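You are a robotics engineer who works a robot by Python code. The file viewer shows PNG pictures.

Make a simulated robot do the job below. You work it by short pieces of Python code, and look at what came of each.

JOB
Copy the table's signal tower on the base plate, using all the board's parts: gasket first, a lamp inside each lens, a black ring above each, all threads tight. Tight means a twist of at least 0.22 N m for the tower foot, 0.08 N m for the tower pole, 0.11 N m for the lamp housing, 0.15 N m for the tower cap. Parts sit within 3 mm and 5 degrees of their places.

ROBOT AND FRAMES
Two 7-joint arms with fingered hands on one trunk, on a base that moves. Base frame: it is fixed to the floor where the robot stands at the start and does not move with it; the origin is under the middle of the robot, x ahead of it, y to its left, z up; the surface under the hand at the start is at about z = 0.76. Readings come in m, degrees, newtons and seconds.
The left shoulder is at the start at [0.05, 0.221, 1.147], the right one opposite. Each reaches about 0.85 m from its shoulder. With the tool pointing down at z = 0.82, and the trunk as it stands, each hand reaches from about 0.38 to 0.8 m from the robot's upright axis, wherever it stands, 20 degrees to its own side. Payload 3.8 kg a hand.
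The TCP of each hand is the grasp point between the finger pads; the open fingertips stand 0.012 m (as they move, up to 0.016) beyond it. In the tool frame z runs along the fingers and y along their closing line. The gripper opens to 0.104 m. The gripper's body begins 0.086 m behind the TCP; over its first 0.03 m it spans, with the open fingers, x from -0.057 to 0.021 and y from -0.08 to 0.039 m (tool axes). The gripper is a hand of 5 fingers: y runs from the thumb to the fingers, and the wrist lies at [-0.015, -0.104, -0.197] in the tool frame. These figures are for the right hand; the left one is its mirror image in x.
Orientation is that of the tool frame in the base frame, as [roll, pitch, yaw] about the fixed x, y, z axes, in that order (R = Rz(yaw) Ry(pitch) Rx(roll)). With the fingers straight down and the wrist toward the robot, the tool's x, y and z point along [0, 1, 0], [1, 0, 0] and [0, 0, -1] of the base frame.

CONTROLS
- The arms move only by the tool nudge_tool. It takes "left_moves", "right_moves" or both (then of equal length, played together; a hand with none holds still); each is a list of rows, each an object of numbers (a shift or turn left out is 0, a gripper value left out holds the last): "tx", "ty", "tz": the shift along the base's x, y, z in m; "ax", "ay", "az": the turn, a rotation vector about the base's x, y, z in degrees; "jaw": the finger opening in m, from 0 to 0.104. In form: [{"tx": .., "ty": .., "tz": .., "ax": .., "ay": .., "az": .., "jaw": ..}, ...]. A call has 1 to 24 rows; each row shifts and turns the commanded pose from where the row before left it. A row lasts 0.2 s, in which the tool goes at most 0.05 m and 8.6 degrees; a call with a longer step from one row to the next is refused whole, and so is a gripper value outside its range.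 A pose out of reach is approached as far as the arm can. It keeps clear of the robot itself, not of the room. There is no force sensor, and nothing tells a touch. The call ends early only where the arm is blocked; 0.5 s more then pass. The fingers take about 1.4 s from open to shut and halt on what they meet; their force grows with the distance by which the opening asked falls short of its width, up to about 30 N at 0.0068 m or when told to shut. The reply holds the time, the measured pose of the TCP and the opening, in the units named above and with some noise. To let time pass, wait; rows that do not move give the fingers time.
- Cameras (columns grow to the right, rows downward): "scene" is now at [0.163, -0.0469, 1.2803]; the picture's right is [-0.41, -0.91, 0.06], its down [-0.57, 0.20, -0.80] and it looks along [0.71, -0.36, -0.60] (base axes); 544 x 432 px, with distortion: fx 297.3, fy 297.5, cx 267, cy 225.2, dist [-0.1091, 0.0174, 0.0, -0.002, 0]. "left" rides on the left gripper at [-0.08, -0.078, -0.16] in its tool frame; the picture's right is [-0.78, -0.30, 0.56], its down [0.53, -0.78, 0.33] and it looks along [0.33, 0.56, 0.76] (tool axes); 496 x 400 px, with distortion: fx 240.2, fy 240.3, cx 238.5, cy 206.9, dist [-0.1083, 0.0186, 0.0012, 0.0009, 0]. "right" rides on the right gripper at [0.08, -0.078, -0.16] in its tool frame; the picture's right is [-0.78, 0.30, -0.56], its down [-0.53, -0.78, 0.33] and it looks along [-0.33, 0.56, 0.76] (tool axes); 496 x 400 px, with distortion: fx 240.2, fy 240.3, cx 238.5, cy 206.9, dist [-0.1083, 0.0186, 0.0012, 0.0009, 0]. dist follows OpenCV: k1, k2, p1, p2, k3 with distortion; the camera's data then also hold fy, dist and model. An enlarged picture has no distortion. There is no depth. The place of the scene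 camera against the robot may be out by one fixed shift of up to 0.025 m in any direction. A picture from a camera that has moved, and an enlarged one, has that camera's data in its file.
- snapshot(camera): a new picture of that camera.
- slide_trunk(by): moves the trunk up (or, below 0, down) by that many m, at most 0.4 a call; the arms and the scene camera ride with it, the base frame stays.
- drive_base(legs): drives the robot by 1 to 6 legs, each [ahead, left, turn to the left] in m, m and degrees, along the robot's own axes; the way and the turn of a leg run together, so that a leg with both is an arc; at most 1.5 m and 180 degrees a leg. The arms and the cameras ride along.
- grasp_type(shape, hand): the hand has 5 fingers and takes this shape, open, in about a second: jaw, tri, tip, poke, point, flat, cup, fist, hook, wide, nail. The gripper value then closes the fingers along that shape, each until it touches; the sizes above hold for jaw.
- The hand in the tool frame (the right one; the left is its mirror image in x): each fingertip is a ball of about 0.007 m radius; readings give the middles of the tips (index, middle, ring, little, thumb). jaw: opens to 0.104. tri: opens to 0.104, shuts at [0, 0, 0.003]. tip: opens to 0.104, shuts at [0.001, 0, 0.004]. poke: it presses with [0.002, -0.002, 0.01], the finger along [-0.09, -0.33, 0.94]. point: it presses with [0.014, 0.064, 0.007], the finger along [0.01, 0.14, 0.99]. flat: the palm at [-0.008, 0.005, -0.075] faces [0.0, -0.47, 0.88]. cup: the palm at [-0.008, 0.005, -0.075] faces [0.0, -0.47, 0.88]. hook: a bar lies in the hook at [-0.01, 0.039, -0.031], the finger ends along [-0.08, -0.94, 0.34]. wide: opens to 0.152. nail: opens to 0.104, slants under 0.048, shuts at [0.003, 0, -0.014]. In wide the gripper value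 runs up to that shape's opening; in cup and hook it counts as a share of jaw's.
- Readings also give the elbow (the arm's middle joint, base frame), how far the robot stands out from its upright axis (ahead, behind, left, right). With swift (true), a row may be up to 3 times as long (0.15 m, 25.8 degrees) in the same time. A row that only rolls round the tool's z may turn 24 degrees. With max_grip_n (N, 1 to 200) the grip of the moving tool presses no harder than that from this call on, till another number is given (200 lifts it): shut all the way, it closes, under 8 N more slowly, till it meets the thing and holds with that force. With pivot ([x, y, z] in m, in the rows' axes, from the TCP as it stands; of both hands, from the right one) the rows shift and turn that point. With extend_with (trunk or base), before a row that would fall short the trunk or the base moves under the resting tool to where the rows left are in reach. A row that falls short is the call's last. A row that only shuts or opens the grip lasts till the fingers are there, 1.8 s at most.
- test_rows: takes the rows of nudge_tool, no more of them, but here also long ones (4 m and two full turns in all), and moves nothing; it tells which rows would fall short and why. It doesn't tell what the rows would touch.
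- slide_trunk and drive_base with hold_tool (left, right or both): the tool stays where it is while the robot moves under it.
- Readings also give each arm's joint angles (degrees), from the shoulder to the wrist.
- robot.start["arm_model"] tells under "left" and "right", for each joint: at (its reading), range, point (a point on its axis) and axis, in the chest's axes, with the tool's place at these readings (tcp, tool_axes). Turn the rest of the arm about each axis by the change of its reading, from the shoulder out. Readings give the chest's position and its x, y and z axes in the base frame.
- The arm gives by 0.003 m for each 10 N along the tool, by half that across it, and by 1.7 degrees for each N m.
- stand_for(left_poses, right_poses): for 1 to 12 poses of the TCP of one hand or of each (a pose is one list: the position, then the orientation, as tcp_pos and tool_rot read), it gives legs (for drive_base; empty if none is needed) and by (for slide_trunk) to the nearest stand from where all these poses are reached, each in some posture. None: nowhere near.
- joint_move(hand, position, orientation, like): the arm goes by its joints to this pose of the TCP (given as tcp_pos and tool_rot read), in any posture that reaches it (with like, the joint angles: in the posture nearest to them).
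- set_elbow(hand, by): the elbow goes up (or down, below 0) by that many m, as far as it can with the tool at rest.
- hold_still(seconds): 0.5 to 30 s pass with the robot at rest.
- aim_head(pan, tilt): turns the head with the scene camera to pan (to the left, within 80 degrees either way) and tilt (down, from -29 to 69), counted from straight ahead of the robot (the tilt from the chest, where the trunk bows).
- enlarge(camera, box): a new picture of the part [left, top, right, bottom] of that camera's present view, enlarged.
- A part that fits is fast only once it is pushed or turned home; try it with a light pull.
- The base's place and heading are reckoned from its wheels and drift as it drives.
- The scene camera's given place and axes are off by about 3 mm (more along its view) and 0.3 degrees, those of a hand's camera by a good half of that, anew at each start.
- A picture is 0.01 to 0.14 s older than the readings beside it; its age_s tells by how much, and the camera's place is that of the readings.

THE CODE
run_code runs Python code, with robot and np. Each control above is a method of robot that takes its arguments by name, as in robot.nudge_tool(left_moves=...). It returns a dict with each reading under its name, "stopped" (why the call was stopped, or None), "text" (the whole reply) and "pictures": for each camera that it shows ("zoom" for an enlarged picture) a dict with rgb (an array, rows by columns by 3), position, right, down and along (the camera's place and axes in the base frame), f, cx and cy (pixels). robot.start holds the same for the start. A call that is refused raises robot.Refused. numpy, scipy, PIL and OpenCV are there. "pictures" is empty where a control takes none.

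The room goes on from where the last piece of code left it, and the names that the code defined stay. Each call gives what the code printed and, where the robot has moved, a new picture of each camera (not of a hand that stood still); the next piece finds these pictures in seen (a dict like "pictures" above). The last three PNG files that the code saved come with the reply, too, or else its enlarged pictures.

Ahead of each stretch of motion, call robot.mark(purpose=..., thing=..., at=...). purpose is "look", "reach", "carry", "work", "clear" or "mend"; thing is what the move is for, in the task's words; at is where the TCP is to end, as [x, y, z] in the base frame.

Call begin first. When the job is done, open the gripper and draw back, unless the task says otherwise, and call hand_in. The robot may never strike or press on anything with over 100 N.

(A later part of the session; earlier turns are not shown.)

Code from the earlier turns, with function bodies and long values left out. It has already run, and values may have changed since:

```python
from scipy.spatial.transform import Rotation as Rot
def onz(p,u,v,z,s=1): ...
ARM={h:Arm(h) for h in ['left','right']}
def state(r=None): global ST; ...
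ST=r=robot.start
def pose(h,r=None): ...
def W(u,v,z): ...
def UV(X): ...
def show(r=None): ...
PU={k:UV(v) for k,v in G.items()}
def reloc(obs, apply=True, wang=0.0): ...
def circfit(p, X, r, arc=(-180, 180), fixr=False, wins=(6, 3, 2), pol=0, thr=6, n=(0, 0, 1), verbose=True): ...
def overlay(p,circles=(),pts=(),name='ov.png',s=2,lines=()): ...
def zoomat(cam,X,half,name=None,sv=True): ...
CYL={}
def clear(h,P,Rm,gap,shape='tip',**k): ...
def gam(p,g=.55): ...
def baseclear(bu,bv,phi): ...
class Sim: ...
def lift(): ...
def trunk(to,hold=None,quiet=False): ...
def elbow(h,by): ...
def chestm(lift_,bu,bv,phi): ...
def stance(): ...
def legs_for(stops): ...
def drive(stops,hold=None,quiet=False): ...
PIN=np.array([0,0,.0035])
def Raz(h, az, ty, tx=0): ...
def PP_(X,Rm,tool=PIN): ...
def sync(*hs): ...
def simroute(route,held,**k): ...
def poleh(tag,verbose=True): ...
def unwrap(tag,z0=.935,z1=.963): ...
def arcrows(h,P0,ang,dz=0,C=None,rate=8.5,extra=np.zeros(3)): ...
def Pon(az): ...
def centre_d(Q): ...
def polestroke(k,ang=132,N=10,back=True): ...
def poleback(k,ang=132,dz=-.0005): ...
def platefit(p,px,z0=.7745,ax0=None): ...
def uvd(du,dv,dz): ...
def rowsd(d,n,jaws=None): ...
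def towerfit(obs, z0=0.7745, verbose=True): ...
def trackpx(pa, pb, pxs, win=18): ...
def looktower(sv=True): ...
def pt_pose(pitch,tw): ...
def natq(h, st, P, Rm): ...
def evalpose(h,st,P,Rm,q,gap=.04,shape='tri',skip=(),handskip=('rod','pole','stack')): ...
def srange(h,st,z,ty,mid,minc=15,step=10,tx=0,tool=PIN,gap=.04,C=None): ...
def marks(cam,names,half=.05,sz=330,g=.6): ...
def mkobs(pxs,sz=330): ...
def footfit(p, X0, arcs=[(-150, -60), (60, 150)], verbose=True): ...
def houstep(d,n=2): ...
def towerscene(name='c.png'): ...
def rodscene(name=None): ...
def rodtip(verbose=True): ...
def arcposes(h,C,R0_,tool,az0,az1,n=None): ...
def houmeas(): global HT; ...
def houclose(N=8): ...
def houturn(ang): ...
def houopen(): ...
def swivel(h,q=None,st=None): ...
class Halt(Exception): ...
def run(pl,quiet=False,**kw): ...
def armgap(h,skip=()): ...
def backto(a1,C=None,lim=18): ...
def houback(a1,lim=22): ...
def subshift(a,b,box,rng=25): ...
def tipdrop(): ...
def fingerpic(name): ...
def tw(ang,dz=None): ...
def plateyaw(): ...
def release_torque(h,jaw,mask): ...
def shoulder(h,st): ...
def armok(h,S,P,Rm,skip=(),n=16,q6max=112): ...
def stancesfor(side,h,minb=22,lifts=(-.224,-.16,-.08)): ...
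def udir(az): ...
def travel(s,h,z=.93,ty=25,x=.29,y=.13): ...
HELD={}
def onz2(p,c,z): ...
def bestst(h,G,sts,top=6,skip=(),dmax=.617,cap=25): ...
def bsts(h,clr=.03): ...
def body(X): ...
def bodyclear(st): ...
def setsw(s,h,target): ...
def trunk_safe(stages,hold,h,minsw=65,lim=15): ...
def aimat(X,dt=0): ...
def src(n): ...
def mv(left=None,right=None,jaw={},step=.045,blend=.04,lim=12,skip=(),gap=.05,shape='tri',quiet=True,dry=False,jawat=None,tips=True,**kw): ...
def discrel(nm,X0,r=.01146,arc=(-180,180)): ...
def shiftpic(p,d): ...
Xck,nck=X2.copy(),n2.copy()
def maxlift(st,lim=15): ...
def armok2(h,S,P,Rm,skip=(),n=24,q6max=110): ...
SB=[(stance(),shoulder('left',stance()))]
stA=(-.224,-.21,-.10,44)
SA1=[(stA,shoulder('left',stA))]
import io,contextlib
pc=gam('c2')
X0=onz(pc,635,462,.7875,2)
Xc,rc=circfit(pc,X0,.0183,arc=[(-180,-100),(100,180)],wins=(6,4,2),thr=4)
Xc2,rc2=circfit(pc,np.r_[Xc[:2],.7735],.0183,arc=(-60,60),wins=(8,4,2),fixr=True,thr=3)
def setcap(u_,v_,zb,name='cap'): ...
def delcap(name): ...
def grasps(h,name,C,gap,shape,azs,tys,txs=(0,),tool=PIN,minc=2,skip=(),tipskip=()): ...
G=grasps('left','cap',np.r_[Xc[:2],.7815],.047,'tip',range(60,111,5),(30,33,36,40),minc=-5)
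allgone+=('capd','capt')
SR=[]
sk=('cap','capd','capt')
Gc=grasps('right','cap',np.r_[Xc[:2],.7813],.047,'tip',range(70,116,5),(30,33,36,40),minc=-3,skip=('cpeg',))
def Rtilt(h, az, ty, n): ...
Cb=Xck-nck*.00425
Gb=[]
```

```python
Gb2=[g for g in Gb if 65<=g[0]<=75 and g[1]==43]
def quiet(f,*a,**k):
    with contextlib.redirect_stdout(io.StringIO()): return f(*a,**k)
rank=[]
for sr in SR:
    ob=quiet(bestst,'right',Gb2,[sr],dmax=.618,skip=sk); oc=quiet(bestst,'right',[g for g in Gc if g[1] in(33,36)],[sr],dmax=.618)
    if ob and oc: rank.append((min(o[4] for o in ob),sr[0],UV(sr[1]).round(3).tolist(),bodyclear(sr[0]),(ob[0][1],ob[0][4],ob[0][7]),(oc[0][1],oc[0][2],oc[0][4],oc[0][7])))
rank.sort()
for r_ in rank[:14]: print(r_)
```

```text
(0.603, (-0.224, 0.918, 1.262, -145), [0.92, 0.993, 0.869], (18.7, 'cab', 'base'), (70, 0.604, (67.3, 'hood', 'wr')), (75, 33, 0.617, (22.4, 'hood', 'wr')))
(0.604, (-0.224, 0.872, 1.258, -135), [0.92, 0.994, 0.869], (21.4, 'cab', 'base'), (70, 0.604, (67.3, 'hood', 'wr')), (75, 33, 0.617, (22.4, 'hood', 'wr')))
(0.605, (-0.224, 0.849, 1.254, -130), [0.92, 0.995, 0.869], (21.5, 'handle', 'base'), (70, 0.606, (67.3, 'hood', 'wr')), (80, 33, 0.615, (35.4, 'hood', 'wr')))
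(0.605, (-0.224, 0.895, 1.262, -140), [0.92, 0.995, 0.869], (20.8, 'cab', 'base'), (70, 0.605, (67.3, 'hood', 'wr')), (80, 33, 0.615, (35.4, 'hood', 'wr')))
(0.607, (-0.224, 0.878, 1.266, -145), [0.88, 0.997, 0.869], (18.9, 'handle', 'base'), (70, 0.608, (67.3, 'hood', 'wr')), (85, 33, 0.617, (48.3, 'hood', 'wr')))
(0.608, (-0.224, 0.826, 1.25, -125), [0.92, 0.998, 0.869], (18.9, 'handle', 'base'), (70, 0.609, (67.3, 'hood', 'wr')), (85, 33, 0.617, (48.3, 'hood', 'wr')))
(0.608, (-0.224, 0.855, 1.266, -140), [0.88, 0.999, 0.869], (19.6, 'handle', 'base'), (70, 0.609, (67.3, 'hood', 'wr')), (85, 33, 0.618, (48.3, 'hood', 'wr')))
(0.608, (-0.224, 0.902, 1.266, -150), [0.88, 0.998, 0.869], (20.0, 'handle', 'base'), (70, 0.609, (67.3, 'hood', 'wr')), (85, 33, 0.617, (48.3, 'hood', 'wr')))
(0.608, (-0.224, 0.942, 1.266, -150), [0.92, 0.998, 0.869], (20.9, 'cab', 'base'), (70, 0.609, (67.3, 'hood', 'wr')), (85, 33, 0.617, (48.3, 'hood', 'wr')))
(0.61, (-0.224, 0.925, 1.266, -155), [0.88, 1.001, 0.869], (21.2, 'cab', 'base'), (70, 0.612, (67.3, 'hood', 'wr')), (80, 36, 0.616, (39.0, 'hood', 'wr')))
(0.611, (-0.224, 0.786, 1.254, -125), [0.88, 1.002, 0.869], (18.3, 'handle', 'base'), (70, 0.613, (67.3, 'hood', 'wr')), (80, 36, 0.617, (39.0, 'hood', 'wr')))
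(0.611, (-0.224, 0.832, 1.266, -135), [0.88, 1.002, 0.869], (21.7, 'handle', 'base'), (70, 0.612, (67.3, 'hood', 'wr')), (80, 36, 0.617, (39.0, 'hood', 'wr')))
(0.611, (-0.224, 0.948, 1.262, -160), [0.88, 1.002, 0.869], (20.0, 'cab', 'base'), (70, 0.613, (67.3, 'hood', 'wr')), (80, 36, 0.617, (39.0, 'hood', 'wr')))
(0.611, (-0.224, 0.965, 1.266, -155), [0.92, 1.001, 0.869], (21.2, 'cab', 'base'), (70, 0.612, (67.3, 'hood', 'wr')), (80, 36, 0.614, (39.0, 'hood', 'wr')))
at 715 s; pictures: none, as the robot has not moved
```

```python
stR=(-.224,.885,1.264,-138); SR1=[(stR,shoulder('right',stR))]; print(bodyclear(stR),UV(SR1[0][1]))
for (u_,v_,zb) in [(.645,.245,.7732),(.66,.315,.76),(.65,.33,.76),(.63,.32,.76),(.61,.32,.76),(.60,.30,.76),(.62,.35,.76)]:
    setcap(u_,v_,zb,'cap2'); C=W(u_,v_,zb+.0083); c2=('cap2','cap2d','cap2t')
    oB=quiet(bestst,'right',grasps('right','cap2',C,.045,'tip',range(30,121,5),(35,),minc=-5,skip=sk+c2,tipskip=()),SR1,dmax=.619,skip=sk,cap=13)
    oB.sort(key=lambda o:-min(o[7][0],min([c[0] for c in o[6] if c[1] not in('table','board') or c[2] not in ('index','middle','ring','little')]+[99])))
    print((u_,v_),[ (o[1],o[2],o[4],o[6],o[7]) for o in oB[:1]])
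delcap('cap2')
s=Sim(gap=.04,shape='tip'); Rl=pose('left')[1]
s.arms('out',left=[(W(.83,.27,.85),Rl),(W(.85,.47,.89),Rl)]).rep()
s.trunk('up',.05,hold=('left',)).rep(); print(swivel('left',s.q['left'],s.st))
s.arms('tuck',left=[(s.B(.34,.25,.93),Raz('left',s.st[3]+180-10,25))],right=[travel(s,'right')]).rep(); print(swivel('left',s.q['left'],s.st),swivel('right',s.q['right'],s.st))
s.drive('t1',.915,1.29,-85).rep(); s.drive('t2',*stR[1:]).rep()
```

```text
(24.4, 'cab', 'base') [0.9195 0.9977 0.8689]
(0.645, 0.245) []
(0.66, 0.315) [(40, 35, 0.595, [(4.3, 'board', 'index'), (13.3, 'table', 'index')], (82.3, 'table', 'upper'))]
(0.65, 0.33) [(35, 35, 0.592, [(13.3, 'table', 'index'), (17.2, 'board', 'index')], (83.3, 'table', 'upper'))]
(0.63, 0.32) [(35, 35, 0.607, [(8.0, 'board', 'index'), (13.3, 'table', 'index')], (76.9, 'estopb', 'wr'))]
(0.61, 0.32) [(35, 35, 0.612, [(11.8, 'board', 'index'), (13.3, 'table', 'index')], (63.2, 'estopb', 'wr'))]
(0.6, 0.3) [(45, 35, 0.619, [(2.6, 'board', 'ring'), (13.3, 'table', 'index')], (45.6, 'estopb', 'wr'))]
(0.62, 0.35) [(30, 35, 0.59, [(13.3, 'table', 'index'), (33.0, 'estop', 'thumb')], (67.2, 'estopb', 'wr'))]
  err 0.0001 [(8.7, 'handle', '', 'base', 'out'), (15.9, 'brass', 'l', 'tip', 'out'), (28.3, 'table', 'l', 'shoulder', 'out'), (29.2, 'board', 'l', 'tip', 'out'), (30.3, 'bpeg', 'l', 'tip', 'out'), (66.5, 'panel', 'l', 'shoulder', 'out')]
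   left [ 80. 127. -40. 112.  69. -76. 125.] el uv [0.65 0.88 0.99] body [0.05 0.47]
   right [-38.  34.  13. 128.  36. -16.  28.] el uv [1.12 1.61 0.76] body [-0.06 -0.39]
  err 0.0002 [(8.7, 'handle', '', 'base', 'up'), (54.5, 'table', 'l', 'shoulder', 'up'), (84.3, 'panel', 'l', 'shoulder', 'up'), (85.4, 'turn', 'l', 'elbow', 'up'), (113.9, 'estop', 'l', 'little', 'up'), (118.8, 'estopb', 'l', 'palm', 'up')]
   left [ 51.  88. -72.  93.  29. -64. 157.] el uv [0.65 0.83 1.18] body [0.07 0.51]
   right [-32.  35.  -1. 108.  37. -24.  28.] el uv [1.1  1.62 0.99] body [-0.08 -0.39]
(106.2, 0.203)
  err 0.0842 [(8.7, 'handle', '', 'base', 'tuck'), (63.1, 'self', 'r', '', 'tuck'), (77.9, 'panel', 'l', 'tip', 'tuck'), (111.2, 'self', 'l', '', 'tuck'), (121.3, 'table', 'l', 'tip', 'tuck'), (122.0, 'estop', 'l', 'little', 'tuck')]
   left [ 126.   71. -147.  144.   33.  -78.  146.] el uv [0.71 0.8  1.23] body [0.14 0.49]
   right [  2.  48. -23. 144.  24. -80.  75.] el uv [1.23 1.57 0.99] body [ 0.05 -0.43]
(105.4, 0.282) (47.6, 0.282)
  err 0.0000 [(11.5, 'handle', '', 'base', 't1'), (61.2, 'panel', 'r', 'tip', 't1'), (78.8, 'panel', 'l', 'tip', 't1'), (93.9, 'self', 'r', '', 't1'), (111.2, 'self', 'l', '', 't1'), (119.5, 'turn', 'l', 'palm', 't1')]
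   left [ 126.   71. -147.  144.   33.  -78.  146.] el uv [0.44 1.11 1.23] body [0.14 0.49]
   right [  2.  48. -23. 144.  24. -80.  75.] el uv [1.35 1.28 0.99] body [ 0.05 -0.43]
  err 0.0000 [(24.4, 'cab', '', 'base', 't2'), (50.8, 'turn', 'l', 'index', 't2'), (58.5, 'dash', 'r', 'elbow', 't2'), (58.5, 'hood', 'r', 'elbow', 't2'), (61.2, 'panel', 'r', 'tip', 't2'), (93.9, 'self', 'r', '', 't2')]
   left [ 126.   71. -147.  144.   33.  -78.  146.] el uv [0.45 1.54 1.23] body [0.14 0.49]
   right [  2.  48. -23. 144.  24. -80.  75.] el uv [1.14 0.91 0.99] body [ 0.05 -0.43]
at 715 s; pictures: none, as the robot has not moved
```

```python
for lf,lx,ly,daz in ((.08,.36,.25,-10),(.08,.38,.25,10),(.12,.36,.27,0)):
    print('--',lf,lx,ly,daz)
    s=Sim(gap=.04,shape='tip'); s.arms('out',left=[(W(.83,.27,.85),Rl),(W(.85,.43,.89),Rl)]); s.worst={}
    s.trunk('up',lf,hold=('left',)); setsw(s,'left',30); s.rep(4)
    s.arms('tuck',left=[(s.B(lx,ly,.93),Raz('left',s.st[3]+180+daz,25))],right=[(s.B(.33,-.13,.93),Raz('right',s.st[3]+180-25,30))]); print(swivel('left',s.q['left'],s.st),swivel('right',s.q['right'],s.st)); s.rep(4)
    s.drive('t1',.915,1.29,-85).drive('t2',*stR[1:]).rep(4)
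    Rc_=Raz('right',85,35); s.arms('in',right=[(W(.87,.45,.90),Rc_)]); print(swivel('right',s.q['right'],s.st)); s.rep(4)
    setsw(s,'right',105); s.rep(4); s.trunk('down',-.224,hold=('right',)); print(swivel('right',s.q['right'],s.st)); s.rep(5)
```

```text
-- 0.08 0.36 0.25 -10
  err 0.0002 [(8.7, 'handle', '', 'base', 'up'), (53.7, 'table', 'l', 'shoulder', 'up'), (83.7, 'panel', 'l', 'shoulder', 'up'), (95.3, 'turn', 'l', 'elbow', 'up')]
   left [ 15.  35.  19.  76. -11. -65. 107.] el uv [0.74 0.9  1.01] body [0.1 0.4]
   right [-31.  35.  -2. 107.  37. -25.  28.] el uv [1.1  1.62 1.02] body [-0.08 -0.39]
(34.1, 0.282) (10.2, 0.282)
  err 0.0343 [(8.7, 'handle', '', 'base', 'tuck'), (31.1, 'self', 'r', '', 'tuck'), (85.7, 'self', 'l', '', 'tuck'), (89.7, 'panel', 'l', 'tip', 'tuck')]
   left [-17.  33.  -6. 144.  -4. -87.  88.] el uv [0.65 1.   0.99] body [-0.03  0.38]
   right [-23.  13.  -8. 144.   6. -70.  48.] el uv [1.04 1.54 0.96] body [-0.08 -0.28]
  err 0.0000 [(11.5, 'handle', '', 'base', 't1'), (24.4, 'cab', '', 'base', 't2'), (31.1, 'self', 'r', '', 't1'), (60.5, 'turn', 'l', 'index', 't2')]
   left [-17.  33.  -6. 144.  -4. -87.  88.] el uv [0.66 1.57 0.99] body [-0.03  0.38]
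   right [-23.  13.  -8. 144.   6. -70.  48.] el uv [1.13 1.1  0.96] body [-0.08 -0.28]
(7.8, 0.173)
  err 0.0000 [(24.4, 'cab', '', 'base', 'in'), (38.9, 'self', 'r', '', 'in'), (76.0, 'panel', 'r', 'elbow', 'in'), (85.7, 'self', 'l', '', 'in')]
   left [-17.  33.  -6. 144.  -4. -87.  88.] el uv [0.66 1.57 0.99] body [-0.03  0.38]
   right [ 25.  19.  25.  79. -16. -63.  80.] el uv [0.99 0.92 0.99] body [ 0.15 -0.33]
  err 0.0000 [(24.4, 'cab', '', 'base', 'in'), (41.4, 'dash', 'r', 'elbow', 'in'), (41.4, 'hood', 'r', 'elbow', 'in'), (85.7, 'self', 'l', '', 'in')]
   left [-17.  33.  -6. 144.  -4. -87.  88.] el uv [0.66 1.57 0.99] body [-0.03  0.38]
   right [ 72.  73. -93.  79.  32. -54. 142.] el uv [1.11 0.81 1.19] body [ 0.14 -0.49]
(72.1, 0.225)
  err 0.1231 [(9.2, 'panel', 'r', 'upper', 'down'), (12.2, 'dash', 'r', 'elbow', 'down'), (12.2, 'hood', 'r', 'elbow', 'down'), (24.4, 'cab', '', 'base', 'down'), (26.4, 'table', 'r', 'shoulder', 'down')]
   left [ 157.   55. -147.  144.   54.  -82.  154.] el uv [0.35 1.39 0.95] body [0.31 0.45]
   right [114.  95. -52. 104.  54. -94. 103.] el uv [1.11 0.78 0.89] body [ 0.15 -0.51]
-- 0.08 0.38 0.25 10
  err 0.0002 [(8.7, 'handle', '', 'base', 'up'), (53.7, 'table', 'l', 'shoulder', 'up'), (83.7, 'panel', 'l', 'shoulder', 'up'), (95.3, 'turn', 'l', 'elbow', 'up')]
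   left [ 15.  35.  19.  76. -11. -65. 107.] el uv [0.74 0.9  1.01] body [0.1 0.4]
   right [-31.  35.  -2. 107.  37. -25.  28.] el uv [1.1  1.62 1.02] body [-0.08 -0.39]
(48.4, 0.282) (10.2, 0.282)
  err 0.0343 [(8.7, 'handle', '', 'base', 'tuck'), (31.1, 'self', 'r', '', 'tuck'), (79.5, 'turn', 'l', 'elbow', 'tuck'), (96.7, 'panel', 'l', 'tip', 'tuck')]
   left [-24.  42.   7. 143.  18. -70.  72.] el uv [0.61 0.98 1.03] body [-0.05  0.42]
   right [-23.  13.  -8. 144.   6. -70.  48.] el uv [1.04 1.54 0.96] body [-0.08 -0.28]
  err 0.0000 [(11.5, 'handle', '', 'base', 't1'), (24.4, 'cab', '', 'base', 't2'), (31.1, 'self', 'r', '', 't1'), (49.7, 'turn', 'l', 'index', 't2')]
   left [-24.  42.   7. 143.  18. -70.  72.] el uv [0.64 1.61 1.03] body [-0.05  0.42]
   right [-23.  13.  -8. 144.   6. -70.  48.] el uv [1.13 1.1  0.96] body [-0.08 -0.28]
(7.8, 0.173)
  err 0.0000 [(24.4, 'cab', '', 'base', 'in'), (38.9, 'self', 'r', '', 'in'), (76.0, 'panel', 'r', 'elbow', 'in'), (103.4, 'hood', 'r', 'palm', 'in')]
   left [-24.  42.   7. 143.  18. -70.  72.] el uv [0.64 1.61 1.03] body [-0.05  0.42]
   right [ 25.  19.  25.  79. -16. -63.  80.] el uv [0.99 0.92 0.99] body [ 0.15 -0.33]
  err 0.0000 [(24.4, 'cab', '', 'base', 'in'), (41.4, 'dash', 'r', 'elbow', 'in'), (41.4, 'hood', 'r', 'elbow', 'in'), (104.3, 'panel', 'r', 'elbow', 'in')]
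   left [-24.  42.   7. 143.  18. -70.  72.] el uv [0.64 1.61 1.03] body [-0.05  0.42]
   right [ 72.  73. -93.  79.  32. -54. 142.] el uv [1.11 0.81 1.19] body [ 0.14 -0.49]
(72.1, 0.225)
  err 0.1045 [(9.2, 'panel', 'r', 'upper', 'down'), (12.2, 'dash', 'r', 'elbow', 'down'), (12.2, 'hood', 'r', 'elbow', 'down'), (24.4, 'cab', '', 'base', 'down'), (26.4, 'table', 'r', 'shoulder', 'down')]
   left [-66.  59.  71. 144.  63. -33.  66.] el uv [0.54 1.61 0.87] body [0.02 0.48]
   right [114.  95. -52. 104.  54. -94. 103.] el uv [1.11 0.78 0.89] body [ 0.15 -0.51]
-- 0.12 0.36 0.27 0
  err 0.0002 [(8.7, 'handle', '', 'base', 'up'), (53.9, 'table', 'l', 'shoulder', 'up'), (83.8, 'panel', 'l', 'shoulder', 'up'), (95.3, 'turn', 'l', 'elbow', 'up')]
   left [ 15.  34.  16.  68. -14. -58. 111.] el uv [0.75 0.9  1.05] body [0.1  0.39]
   right [-31.  35.  -2. 106.  37. -25.  28.] el uv [1.1  1.62 1.06] body [-0.09 -0.39]
(45.5, 0.279) (4.8, 0.282)
  err 0.0011 [(8.7, 'handle', '', 'base', 'tuck'), (16.7, 'self', 'r', '', 'tuck'), (98.8, 'panel', 'l', 'tip', 'tuck'), (108.2, 'turn', 'l', 'elbow', 'tuck')]
   left [-31.  38.   4. 141.   5. -67.  81.] el uv [0.6  1.01 1.06] body [-0.08  0.4 ]
   right [-33.  10.  -8. 144.   2. -62.  46.] el uv [0.99 1.55 1.02] body [-0.12 -0.27]
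  err 0.0000 [(11.5, 'handle', '', 'base', 't1'), (16.7, 'self', 'r', '', 't1'), (24.4, 'cab', '', 'base', 't2'), (58.9, 'turn', 'l', 'index', 't2')]
   left [-31.  38.   4. 141.   5. -67.  81.] el uv [0.68 1.62 1.06] body [-0.08  0.4 ]
   right [-33.  10.  -8. 144.   2. -62.  46.] el uv [1.15 1.15 1.02] body [-0.12 -0.27]
(3.0, 0.156)
  err 0.0000 [(24.4, 'cab', '', 'base', 'in'), (26.4, 'self', 'r', '', 'in'), (103.4, 'hood', 'r', 'palm', 'in'), (105.0, 'dash', 'r', 'palm', 'in')]
   left [-31.  38.   4. 141.   5. -67.  81.] el uv [0.68 1.62 1.06] body [-0.08  0.4 ]
   right [ 26.  16.  27.  71. -20. -55.  80.] el uv [0.98 0.93 1.03] body [ 0.15 -0.32]
  err 0.0000 [(24.4, 'cab', '', 'base', 'in'), (56.2, 'dash', 'r', 'elbow', 'in'), (56.2, 'hood', 'r', 'elbow', 'in'), (102.0, 'self', 'r', '', 'in')]
   left [-31.  38.   4. 141.   5. -67.  81.] el uv [0.68 1.62 1.06] body [-0.08  0.4 ]
   right [ 62.  67. -87.  71.  29. -51. 144.] el uv [1.1  0.81 1.2 ] body [ 0.14 -0.48]
(73.3, 0.225)
  err 0.1000 [(11.5, 'panel', 'r', 'upper', 'down'), (12.2, 'dash', 'r', 'elbow', 'down'), (12.2, 'hood', 'r', 'elbow', 'down'), (24.4, 'cab', '', 'base', 'down'), (26.4, 'table', 'r', 'shoulder', 'down')]
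   left [-50.  36.  36. 144.  28. -24.  72.] el uv [0.66 1.61 0.81] body [-0.07  0.41]
   right [106.  96. -45. 104.  55. -94. 104.] el uv [1.12 0.78 0.89] body [ 0.15 -0.51]
at 715 s; pictures: none, as the robot has not moved
```

```python
stR=(-.224,.868,1.266,-138); print(bodyclear(stR),UV(shoulder('right',stR)))
s=Sim(gap=.04,shape='tip'); s.arms('out',left=[(W(.83,.27,.85),Rl),(W(.85,.43,.89),Rl)]); s.worst={}
s.trunk('up',.10,hold=('left',)); setsw(s,'left',30); s.rep(4)
s.arms('tuck',left=[(s.B(.39,.25,.92),Raz('left',s.st[3]+180,25))],right=[(s.B(.37,-.17,.92),Raz('right',s.st[3]+180-25,30))]); print(swivel('left',s.q['left'],s.st),swivel('right',s.q['right'],s.st)); s.rep(4)
s.drive('t1',.91,1.29,-85).drive('t2',*stR[1:]).rep(4)
Rc_=Raz('right',85,35); s.arms('in',right=[(W(.86,.39,.90),Rc_)],left=[(s.B(.35,.27,.72),Raz('left',s.st[3]+180,25))]); print(swivel('right',s.q['right'],s.st)); s.rep(4)
setsw(s,'right',115); s.rep(4); s.trunk('down',-.1,hold=('right',)); print(swivel('right',s.q['right'],s.st)); s.rep(5)
s.arms('in2',right=[(W(.885,.30,.85),Rc_)]); print(swivel('right',s.q['right'],s.st)); s.rep(4)
s.trunk('down',-.224,hold=('right',)); print(swivel('right',s.q['right'],s.st)); s.rep(5)
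Pc_,_=PP_(np.r_[Xc[:2],.7813],Rc_); s.arms('cap',right=[(Pc_+uvd(0,.01,.03),Rc_),(Pc_,Rc_)]); print(swivel('right',s.q['right'],s.st)); s.rep(5)
s.skip=sk; R2_=Raz('right',37,35); P2_,_=PP_(W(.615,.32,.7683),R2_); s.arms('rel',right=[(Pc_+uvd(0,.01,.04),Rc_),(W(.76,.28,.835),Raz('right',65,35)),(P2_+[0,0,.04],R2_),(P2_,R2_)]); print(swivel('right',s.q['right'],s.st)); s.rep(7)
```

```text
(26.4, 'cab', 'base') [0.9025 0.9997 0.8689]
  err 0.0002 [(8.7, 'handle', '', 'base', 'up'), (53.8, 'table', 'l', 'shoulder', 'up'), (83.8, 'panel', 'l', 'shoulder', 'up'), (95.3, 'turn', 'l', 'elbow', 'up')]
   left [ 15.  35.  17.  72. -12. -62. 109.] el uv [0.74 0.9  1.03] body [0.1 0.4]
   right [-31.  35.  -2. 106.  37. -25.  28.] el uv [1.1  1.62 1.04] body [-0.09 -0.39]
(41.1, 0.277) (21.0, 0.279)
  err 0.0002 [(8.7, 'handle', '', 'base', 'tuck'), (67.0, 'self', 'r', '', 'tuck'), (88.0, 'panel', 'l', 'tip', 'tuck'), (100.4, 'turn', 'l', 'elbow', 'tuck')]
   left [-20.  37.  -3. 139.   4. -74.  81.] el uv [0.63 0.99 1.03] body [-0.04  0.4 ]
   right [-24.  19.  -1. 140.  14. -65.  48.] el uv [1.06 1.56 0.99] body [-0.07 -0.31]
  err 0.0000 [(11.2, 'handle', '', 'base', 't1'), (26.4, 'cab', '', 'base', 't2'), (38.3, 'turn', 'l', 'index', 't2'), (67.0, 'self', 'r', '', 't1')]
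   left [-20.  37.  -3. 139.   4. -74.  81.] el uv [0.63 1.59 1.03] body [-0.04  0.4 ]
   right [-24.  19.  -1. 140.  14. -65.  48.] el uv [1.13 1.08 0.99] body [-0.07 -0.31]
(9.2, 0.11)
  err 0.0002 [(26.4, 'cab', '', 'base', 'in'), (75.1, 'self', 'r', '', 'in'), (85.8, 'hood', 'r', 'palm', 'in'), (87.7, 'dash', 'r', 'palm', 'in')]
   left [-28.  28.  -9. 110. -15. -39.  89.] el uv [0.7  1.59 1.01] body [-0.09  0.35]
   right [ 38.  27.  20.  52. -16. -51.  82.] el uv [0.97 0.87 1.06] body [ 0.19 -0.36]
  err 0.0000 [(26.4, 'cab', '', 'base', 'in'), (85.7, 'hood', 'r', 'palm', 'in'), (87.6, 'dash', 'r', 'palm', 'in'), (98.8, 'self', 'l', '', 'in')]
   left [-28.  28.  -9. 110. -15. -39.  89.] el uv [0.7  1.59 1.01] body [-0.09  0.35]
   right [  78.   60. -107.   52.   44.  -40.  135.] el uv [1.03 0.8  1.2 ] body [ 0.19 -0.46]
(88.0, 0.19)
  err 0.0001 [(26.4, 'cab', '', 'base', 'down'), (45.2, 'dash', 'r', 'elbow', 'down'), (45.2, 'hood', 'r', 'elbow', 'down'), (99.0, 'self', 'l', '', 'down'), (121.3, 'acrR', 'r', 'elbow', 'down')]
   left [-30.  27.  -4. 120. -21. -36.  92.] el uv [0.69 1.58 0.83] body [-0.08  0.35]
   right [111.  85. -91.  86.  47. -68. 114.] el uv [1.1  0.79 1.03] body [ 0.14 -0.51]
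(94.2, 0.113)
  err 0.0000 [(26.4, 'cab', '', 'base', 'in2'), (49.1, 'dash', 'r', 'elbow', 'in2'), (49.1, 'hood', 'r', 'elbow', 'in2'), (58.8, 'stub1', 'r', 'tip', 'in2')]
   left [-30.  27.  -4. 120. -21. -36.  92.] el uv [0.69 1.58 0.83] body [-0.08  0.35]
   right [106.  72. -94.  54.  55. -50. 102.] el uv [1.04 0.76 1.03] body [ 0.21 -0.49]
(72.5, 0.143)
  err 0.0000 [(25.3, 'panel', 'r', 'upper', 'down'), (26.4, 'cab', '', 'base', 'down'), (27.3, 'table', 'r', 'shoulder', 'down'), (51.7, 'hood', 'r', 'palm', 'down'), (56.8, 'dash', 'r', 'palm', 'down')]
   left [-33.  24.   2. 132. -25. -33.  94.] el uv [0.69 1.57 0.73] body [-0.07  0.34]
   right [132.  81. -79.  66.  52. -72.  88.] el uv [1.04 0.74 0.89] body [ 0.23 -0.5 ]
(76.0, 0.055)
  err 0.0001 [(0.5, 'board', 'r', 'tip', 'cap'), (1.0, 'cap', 'r', 'tip', 'cap'), (4.8, 'capd', 'r', 'tip', 'cap'), (7.6, 'stub3', 'r', 'ring', 'cap'), (10.3, 'capt', 'r', 'tip', 'cap')]
   left [-33.  24.   2. 132. -25. -33.  94.] el uv [0.69 1.57 0.73] body [-0.07  0.34]
   right [126.  65. -79.  31.  58. -54.  76.] el uv [0.96 0.71 0.89] body [ 0.3  -0.47]
(73.9, 0.075)
  err 0.0001 [(0.7, 'table', 'r', 'tip', 'rel'), (10.5, 'board', 'r', 'index', 'rel'), (22.0, 'cpeg', 'r', 'tip', 'rel'), (26.0, 'stub3', 'r', 'ring', 'rel'), (26.4, 'cab', '', 'base', 'rel'), (26.8, 'stub2', 'r', 'ring', 'rel'), (29.6, 'brass', 'r', 'tip', 'rel')]
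   left [-33.  24.   2. 132. -25. -33.  94.] el uv [0.69 1.57 0.73] body [-0.07  0.34]
   right [120.  53. -72.  39.  83. -51.  40.] el uv [0.9  0.71 0.87] body [ 0.35 -0.44]
at 715 s; pictures: none, as the robot has not moved
```

```python
robot.mark(purpose='mend',thing='brass disc (change to the right hand)',at=W(.85,.43,.89).tolist())
sync('left'); P_,R_=pose('left')
r=mv(left=[(P_+uvd(0,.003,.025),Rl),(W(.83,.29,.86),Rl),(W(.85,.43,.89),Rl)],shape='tip',gap=.02,jaw={'left':.04},tips=False,blend=.02)
trunk_safe([-.08,.10],'left','left',minsw=50,lim=8)
e=UV(ST['left_elbow'])[2]; elbow('left',1.035-e); print(swivel('left'),armgap('left')); show()
```

```text
rows 7 clear [(28.3, 'table', 'l', 'shoulder'), (66.5, 'panel', 'l', 'shoulder'), (98.9, 'turn', 'l', 'elbow')] err 0.0001 
   left [0.8504 0.4295 0.8907] q [73.2, 122.6, -35.6, 103.1, 67.9, -73.7, 122.9] swivel (104.0, 0.223) [(28.3, 'table', 'shoulder'), (66.5, 'panel', 'shoulder')]
lift -0.080 None swivel (103.3, 0.215) [(123.5, 'turn', 'elbow'), (174.8, 'dash', 'wr')] [54.8, 101.5, -51.1, 99.0, 44.2, -68.2, 140.7] sim [(52.4, 'table', 'l', 'shoulder'), (82.7, 'panel', 'l', 'shoulder')]
lift 0.100 None swivel (100.4, 0.159) [(175.2, 'dash', 'wr'), (175.2, 'hood', 'wr')] [42.2, 73.8, -63.6, 72.4, 25.1, -57.6, 151.8] sim [(113.6, 'estop', 'l', 'little'), (114.7, 'estopb', 'l', 'palm')]
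left [13.0, 39.2, 12.2, 72.5, -8.0, -62.8, 113.6] [0.7192 0.893  1.0387] None
(38.6, 0.159) [(166.7, 'turn', 'elbow'), (175.4, 'dash', 'wr')]
left uvz [0.8499 0.4315 0.891 ] rot [-179.9, 38.8, -153.2] gap 0.0386 q [13.0, 39.2, 12.2, 72.5, -8.0, -62.8, 113.6] elbow [0.7192 0.893  1.0387]
right uvz [1.3418 1.2678 0.7193] rot [179.9, -25.1, 83.0] gap 0.0395 q [-31.1, 35.6, -2.4, 105.7, 37.4, -24.8, 27.6] elbow [1.0915 1.622  1.0407]
t 725.3 base uv [0.9153 1.2694] hd 5.9 chest [0.5675, -1.3703, 1.2537] pitch 2.7 trunk [-0.325, 0.131] out [0.509, 0.347, 0.731, 0.461] stopped None
at 725 s; pictures: scene, right, left
```

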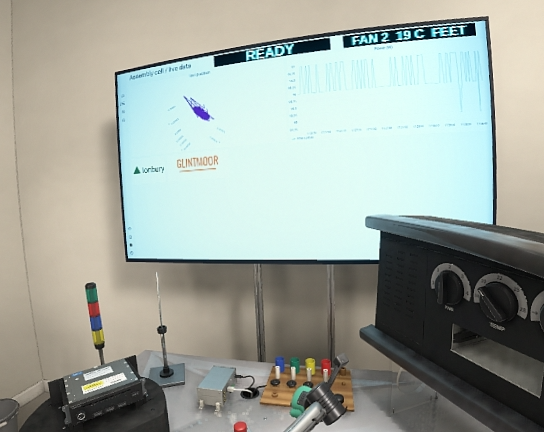

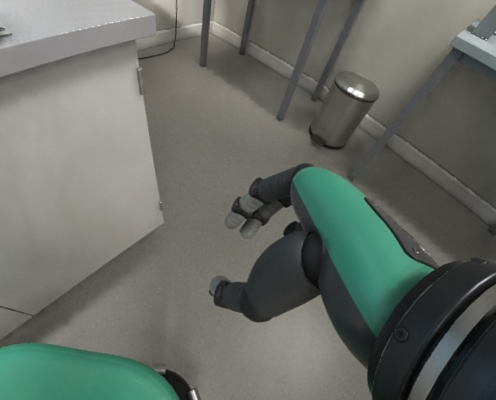

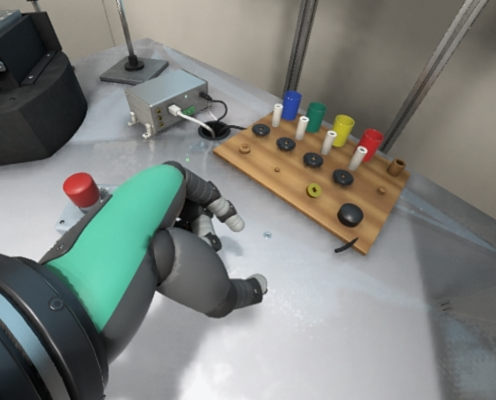

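```python
robot.mark(purpose='reach',thing='tower cap',at=W(.86,.39,.90).tolist())
s=Sim()
r=mv(left=[(s.B(.39,.22,.92),Raz('left',s.st[3]+180,25))],right=[(s.B(.37,-.17,.92),Raz('right',s.st[3]+180-25,30))],shape='tri',gap=.04)
route=[(.925,1.305,-80),(.875,1.285,-138)]
m=simroute(route,{}); print(legs_for(route))
if m>5: drive(route)
aimat(W(.8,.3,.8))
```

```text
rows 13 clear [(86.4, 'panel', 'l', 'tip'), (92.8, 'turn', 'l', 'elbow'), (115.7, 'table', 'l', 'tip')] err 0.0002 
   left [1.0767 0.8514 0.9211] q [-14.7, 39.3, -12.1, 139.0, 0.0, -77.8, 87.7] swivel (40.4, 0.277) [(103.3, 'turn', 'elbow'), (197.8, 'table', 'elbow')]
   right [1.3096 1.1663 0.921 ] q [-24.0, 19.0, -0.5, 140.3, 14.5, -65.2, 48.0] swivel (21.6, 0.279) [(401.7, 'panel', 'wr'), (407.1, 'dash', 'wr')]
(0.925, 1.305, -80) [(13.3, 'handle', '', 'base'), (87.9, 'panel', 'r', 'tip'), (88.0, 'panel', 'l', 'tip')]
(0.875, 1.285, -138) [(45.4, 'cab', '', 'base'), (69.7, 'turn', 'l', 'index'), (85.2, 'panel', 'r', 'tip')]
[[-0.0264, -0.0269, 40.49], [0.0367, 0.0426, 58.0]]
stance [   0.099    0.873    1.285 -138.814] t 733.3 None
pan -45 tilt 32
at 736 s; pictures: scene, right, left
```

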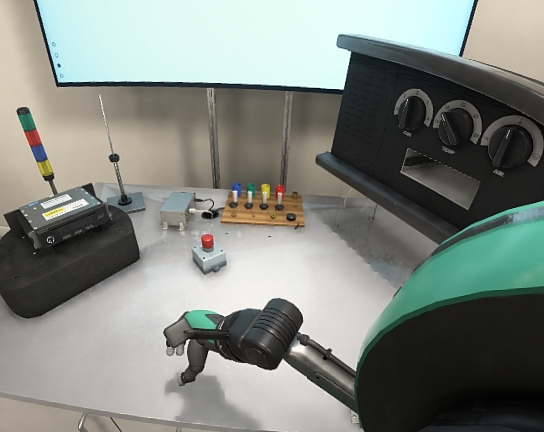

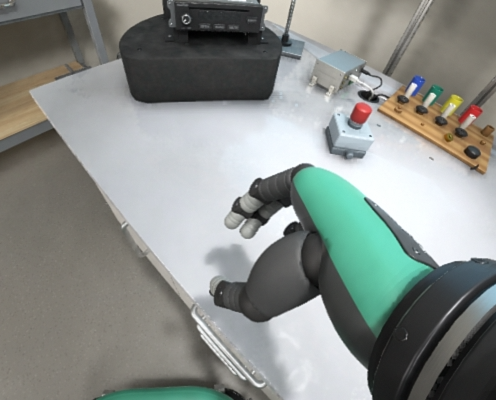

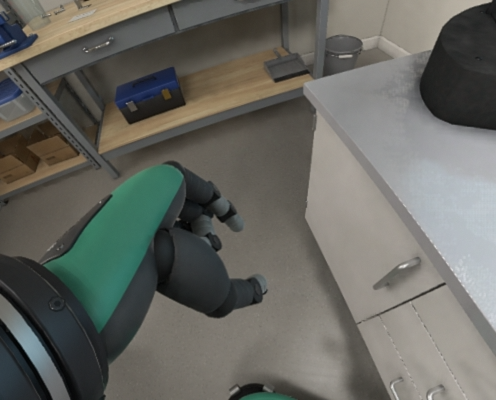

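```python
PU['ring1']=np.array([.6715,.1665,.7885]); PU['ring4']=np.array([.8515,.1655,.7885]); PU['cap']=np.array([.8967,.226,.7935])
marks('scene',['ring1','ring4','estop','rodtip','cap','tcorner'])
```

```text
at 736 s; pictures: a.png
```

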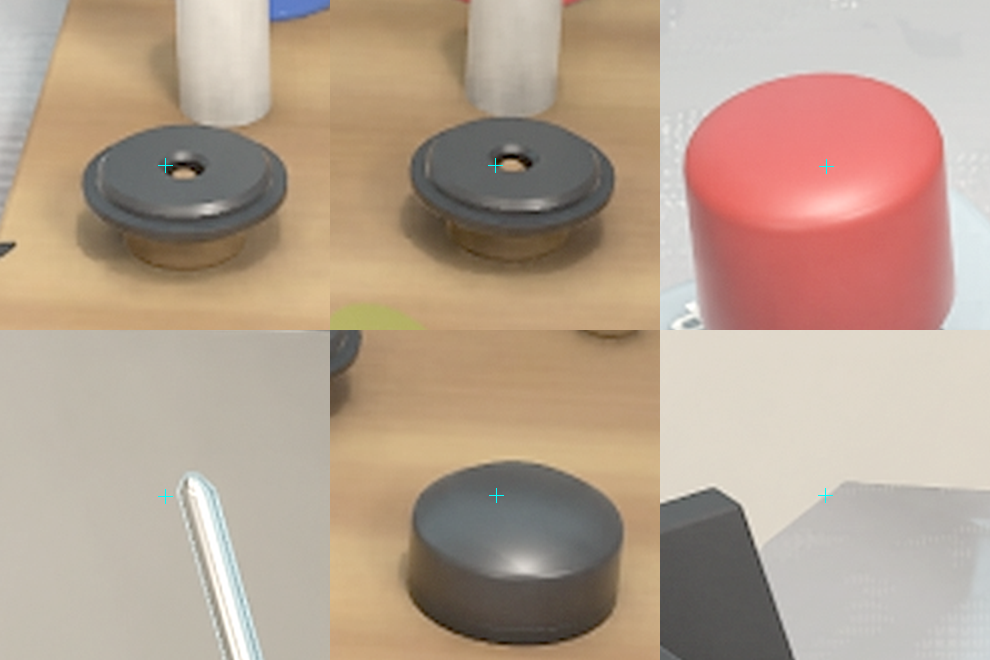

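```python
reloc(mkobs([(185,164),(513,156),(813,140),(189,478),(518,492),(845,483)]),wang=5)
print(np.round(stance(),3),baseclear(*stance()[1:]))
ph=stance()[3]; m=simroute([(.868,1.265,ph)],{})
if m>15: drive([(.868,1.265,ph)])
state(robot.grasp_type(shape='tip',hand='right'))
s=Sim()
r=mv(right=[(W(.86,.39,.90),Rc_)],left=[(s.B(.35,.27,.72),Raz('left',s.st[3]+180,25))],shape='tip',gap=.1,jaw={'right':.047})
s=Sim(gap=.04); z0=UV(ST['right_elbow'])[2]; setsw(s,'right',115); Pc,Rc=chestm(*s.st); z1=(Pc+ARM['right'].fk(s.q['right'],True)[2]@Rc.T)[3][2]; print(z0,z1); s.rep(4)
```

```text
base uv [0.873  1.2848] -> [0.8763 1.2867] dang -0.27 res mm [1.6 1.2 3.3 2.  2.1 1.3]
[   0.099    0.876    1.287 -138.986] (46.3, 'cab', 'base')
(0.868, 1.265, np.float64(-138.98599485516286)) [(24.6, 'cab', '', 'base'), (143.7, 'table', 'r', 'tip'), (155.2, 'panel', 'r', 'elbow')]
stance [   0.099    0.866    1.264 -139.286] t 737.0 None
rows 14 clear [(85.5, 'hood', 'r', 'palm'), (87.4, 'dash', 'r', 'palm'), (98.9, 'panel', 'r', 'elbow')] err 0.0002 
   left [0.4238 1.2413 0.719 ] q [-26.9, 34.4, -13.9, 109.4, -17.3, -40.5, 98.4] swivel (49.7, 0.235) [(356.5, 'table', 'wr'), (380.2, 'turn', 'wr')]
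   right [0.8585 0.3874 0.9024] q [36.0, 27.2, 21.8, 54.0, -15.0, -51.3, 81.5] swivel (9.3, 0.114) [(154.7, 'dash', 'wr'), (154.7, 'hood', 'wr')]
1.0535 1.2008149264889736
  err 0.0000 [(23.0, 'handle', '', 'base', ''), (86.5, 'hood', 'r', 'palm', ''), (88.4, 'dash', 'r', 'palm', ''), (107.2, 'self', 'l', '', '')]
   left [-27.  34. -14. 109. -17. -40.  98.] el uv [0.67 1.6  1.02] body [-0.07  0.38]
   right [  78.   62. -106.   54.   44.  -40.  136.] el uv [1.04 0.8  1.2 ] body [ 0.18 -0.47]
at 742 s; pictures: scene, right, left
```

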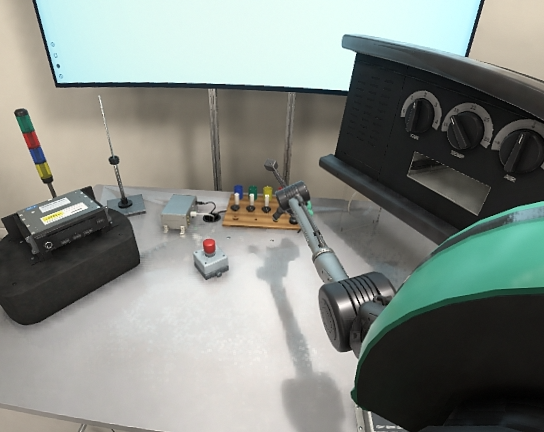

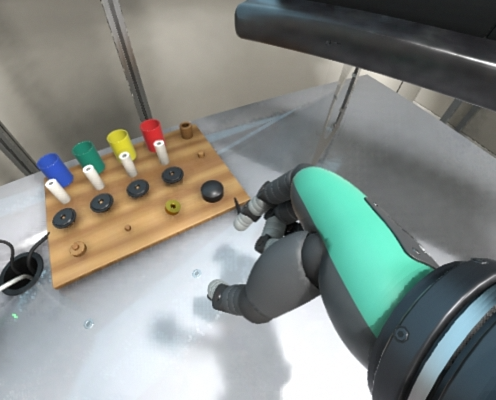

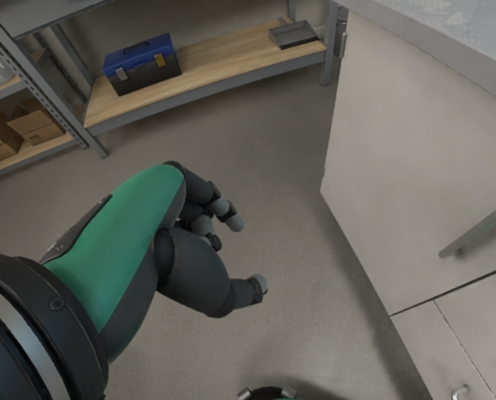

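```python
zoomat('right',W(.86,.226,.785),.06,'r1',sv=False); zoomat('right',Xc,.025,'rc1',sv=False); zoomat('right',Xck,.02,'rb1',sv=False)
elbow('right',.15); print(swivel('right'),armgap('right'))
assert swivel('right')[0]>95
trunk_safe([0,-.1],'right','right',minsw=70,lim=20)
r=mv(right=[(W(.885,.30,.85),Rc_)],shape='tip',gap=.047)
s=Sim(gap=.047).trunk('d',-.224,hold=('right',)); s.rep(4); print(swivel('right',s.q['right'],s.st))
```

```text
right [86.5, 10.6, 122.4, 53.9, -85.6, -13.0, 27.6] [0.8348 0.8381 1.2067] None
(-115.3, 0.114) [(155.7, 'dash', 'wr'), (155.7, 'hood', 'wr')]
Traceback (most recent call last):
  File "code337", line 3, in <module>
    assert swivel('right')[0]>95
           ^^^^^^^^^^^^^^^^^^^^^
AssertionError
at 744 s; pictures: scene, 1960_zoom.png, 1962_zoom.png, 1964_zoom.png
```

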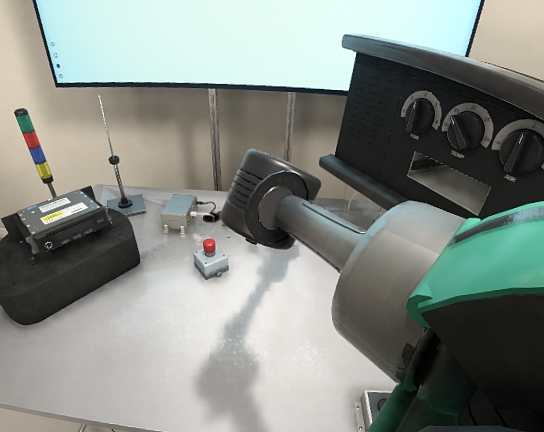

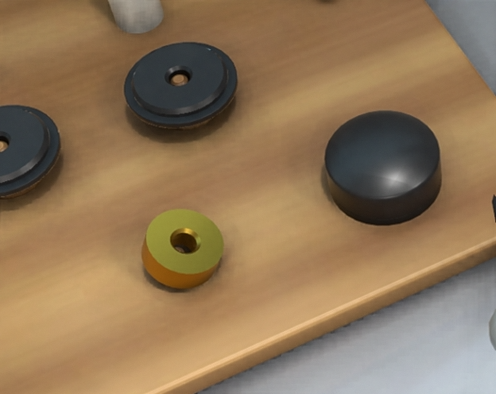

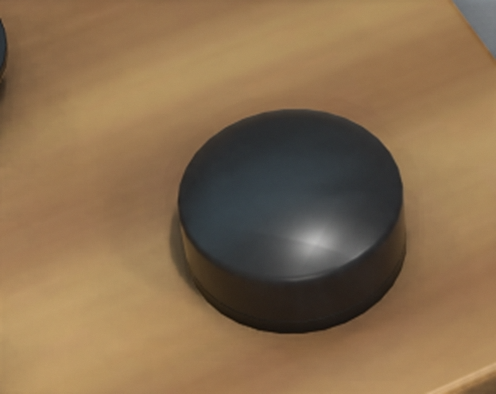

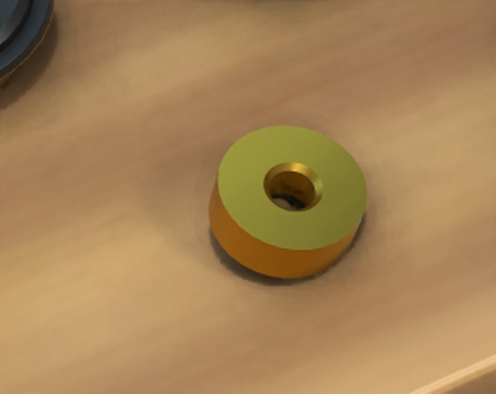

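```python
s=Sim(gap=.047,shape='tip')
for lf in (0,-.1): s.trunk('down',lf,hold=('right',)); print(swivel('right',s.q['right'],s.st)); s.rep(4)
s.arms('in2',right=[(W(.885,.30,.85),Rc_)]); print(swivel('right',s.q['right'],s.st)); s.rep(4)
s.trunk('down',-.224,hold=('right',)); print(swivel('right',s.q['right'],s.st)); s.rep(5)
s.arms('cap',right=[(Pc_+uvd(0,.01,.03),Rc_),(Pc_,Rc_)]); print(swivel('right',s.q['right'],s.st)); s.rep(5)
s.skip=sk; s.arms('rel',right=[(Pc_+uvd(0,.01,.04),Rc_),(W(.76,.28,.835),Raz('right',65,35)),(P2_+[0,0,.04],R2_),(P2_,R2_)]); print(swivel('right',s.q['right'],s.st)); s.rep(7)
R3_=Rtilt('right',70,43,nck); P3_,_=PP_(Cb,R3_); s.arms('br',right=[(P2_+[0,0,.05],R2_),(W(.76,.27,.835),Raz('right',60,40)),(P3_+[0,0,.04],R3_),(P3_,R3_)]); print(swivel('right',s.q['right'],s.st)); s.rep(7)
```

```text
(-118.6, 0.161)
  err 0.0001 [(23.0, 'handle', '', 'base', 'down'), (87.4, 'hood', 'r', 'palm', 'down'), (89.3, 'dash', 'r', 'palm', 'down'), (107.1, 'self', 'l', '', 'down')]
   left [-28.  34. -12. 114. -20. -40. 100.] el uv [0.67 1.6  0.93] body [-0.07  0.38]
   right [107.   4. 118.  74. -77. -20.  10.] el uv [0.78 0.84 1.18] body [ 0.34 -0.27]
(-116.6, 0.19)
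  err 0.0002 [(23.0, 'handle', '', 'base', 'down'), (87.4, 'hood', 'r', 'palm', 'down'), (89.3, 'dash', 'r', 'palm', 'down'), (108.0, 'self', 'l', '', 'down')]
   left [-30.  34.  -7. 120. -24. -39. 102.] el uv [0.67 1.6  0.84] body [-0.07  0.38]
   right [128.  -2. 108.  87. -82. -32.   8.] el uv [0.74 0.84 1.13] body [ 0.37 -0.24]
(-111.3, 0.118)
  err 0.0001 [(23.0, 'handle', '', 'base', 'in2'), (51.6, 'hood', 'r', 'palm', 'in2'), (56.7, 'dash', 'r', 'palm', 'in2'), (58.7, 'stub2', 'r', 'tip', 'in2')]
   left [-30.  34.  -7. 120. -24. -39. 102.] el uv [0.67 1.6  0.84] body [-0.07  0.38]
   right [115.  17. 108.  56. -89. -31.  24.] el uv [0.81 0.77 1.06] body [ 0.36 -0.34]
(-110.2, 0.145)
  err 0.0001 [(23.0, 'handle', '', 'base', 'down'), (26.1, 'table', 'r', 'shoulder', 'down'), (51.6, 'hood', 'r', 'palm', 'down'), (56.7, 'dash', 'r', 'palm', 'down'), (58.7, 'stub2', 'r', 'tip', 'down')]
   left [-33.  32.  -0. 132. -30. -36. 104.] el uv [0.67 1.59 0.73] body [-0.06  0.38]
   right [145.  13.  93.  67. -92. -47.  18.] el uv [0.76 0.76 0.98] body [ 0.41 -0.31]
(-103.7, 0.065)
  err 0.0001 [(0.5, 'board', 'r', 'tip', 'cap'), (2.7, 'cap', 'r', 'tip', 'cap'), (5.7, 'capd', 'r', 'tip', 'cap'), (7.5, 'stub3', 'r', 'ring', 'cap'), (11.3, 'capt', 'r', 'tip', 'cap')]
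   left [-33.  32.  -0. 132. -30. -36. 104.] el uv [0.67 1.59 0.73] body [-0.06  0.38]
   right [133.  32.  94.  35. -94. -44.  35.] el uv [0.84 0.71 0.92] body [ 0.38 -0.4 ]
(-120.7, 0.088)
  err 0.0002 [(0.7, 'table', 'r', 'tip', 'rel'), (11.5, 'board', 'r', 'index', 'rel'), (22.7, 'cpeg', 'r', 'tip', 'rel'), (23.0, 'handle', '', 'base', 'rel'), (25.9, 'stub3', 'r', 'ring', 'rel'), (26.0, 'stub2', 'r', 'ring', 'rel'), (29.7, 'brass', 'r', 'tip', 'rel')]
   left [-33.  32.  -0. 132. -30. -36. 104.] el uv [0.67 1.59 0.73] body [-0.06  0.38]
   right [138.  14. 113.  44. -80. -53. -10.] el uv [0.75 0.75 0.94] body [ 0.42 -0.32]
(-115.5, 0.074)
  err 0.0001 [(0.2, 'board', 'r', 'tip', 'br'), (6.2, 'cpeg', 'r', 'ring', 'br'), (6.4, 'brass', 'r', 'middle', 'br'), (9.2, 'ring4', 'r', 'index', 'br'), (19.3, 'table', 'r', 'tip', 'br'), (23.0, 'handle', '', 'base', 'br'), (34.7, 'bpeg', 'r', 'tip', 'br')]
   left [-33.  32.  -0. 132. -30. -36. 104.] el uv [0.67 1.59 0.73] body [-0.06  0.38]
   right [136.  30. 105.  38. -84. -42.  18.] el uv [0.83 0.72 0.93] body [ 0.38 -0.39]
at 744 s; pictures: none, as the robot has not moved
```

```python
def trunk_safe(stages,hold,h,minsw=65,lim=15):
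    for to in stages:
        s=Sim(held=HELD,gap=.04,shape='tip').trunk('t',to,hold=('left','right') if hold=='both' else (hold,)); L=sorted((v[0],k[0],k[1],v[1]) for k,v in s.worst.items() if k[0] not in('self','handle','cab'))
        if L[0][0]<lim: raise Halt(str(L[:3]))
        r=trunk(to,hold=hold,quiet=True); print('lift %.3f'%lift(),r['stopped'],'swivel',swivel(h),armgap(h),r[h+'_joint angles'],'sim',L[:2])
        if r['stopped']: raise Halt(r['stopped'])
        if abs(swivel(h)[0])<minsw: raise Halt('elbow low')
trunk_safe([-.1],'right','right',minsw=70,lim=20)
r=mv(right=[(W(.885,.30,.85),Rc_)],shape='tip',gap=.047)
trunk_safe([-.224],'right','right',minsw=70,lim=20)
aimat(W(.8,.25,.8))
zoomat('right',Xc,.03,'rc2'); zoomat('right',Xck,.02,'rb2')
```

```text
lift -0.100 None swivel (-116.5, 0.189) [(156.1, 'panel', 'shoulder'), (156.7, 'dash', 'wr')] [127.1, -2.1, 108.4, 86.1, -82.4, -31.4, 9.2] sim [(87.4, 'hood', 'r', 'palm'), (89.3, 'dash', 'r', 'palm')]
rows 4 clear [(51.6, 'hood', 'r', 'palm'), (56.7, 'dash', 'r', 'palm'), (58.7, 'stub2', 'r', 'tip')] err 0.0001 
   right [0.8842 0.3025 0.8492] q [113.5, 17.0, 106.5, 55.5, -87.6, -31.8, 24.0] swivel (-109.1, 0.118) [(93.7, 'dash', 'wr'), (93.7, 'hood', 'wr')]
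lift -0.224 None swivel (-109.6, 0.147) [(26.1, 'table', 'shoulder'), (62.6, 'panel', 'shoulder')] [143.8, 12.1, 92.9, 67.4, -90.7, -47.1, 17.9] sim [(26.1, 'table', 'r', 'shoulder'), (51.0, 'stub1', 'r', 'tip')]
pan -55 tilt -1
at 753 s; pictures: scene, right, left, rc2.png, rb2.png
```

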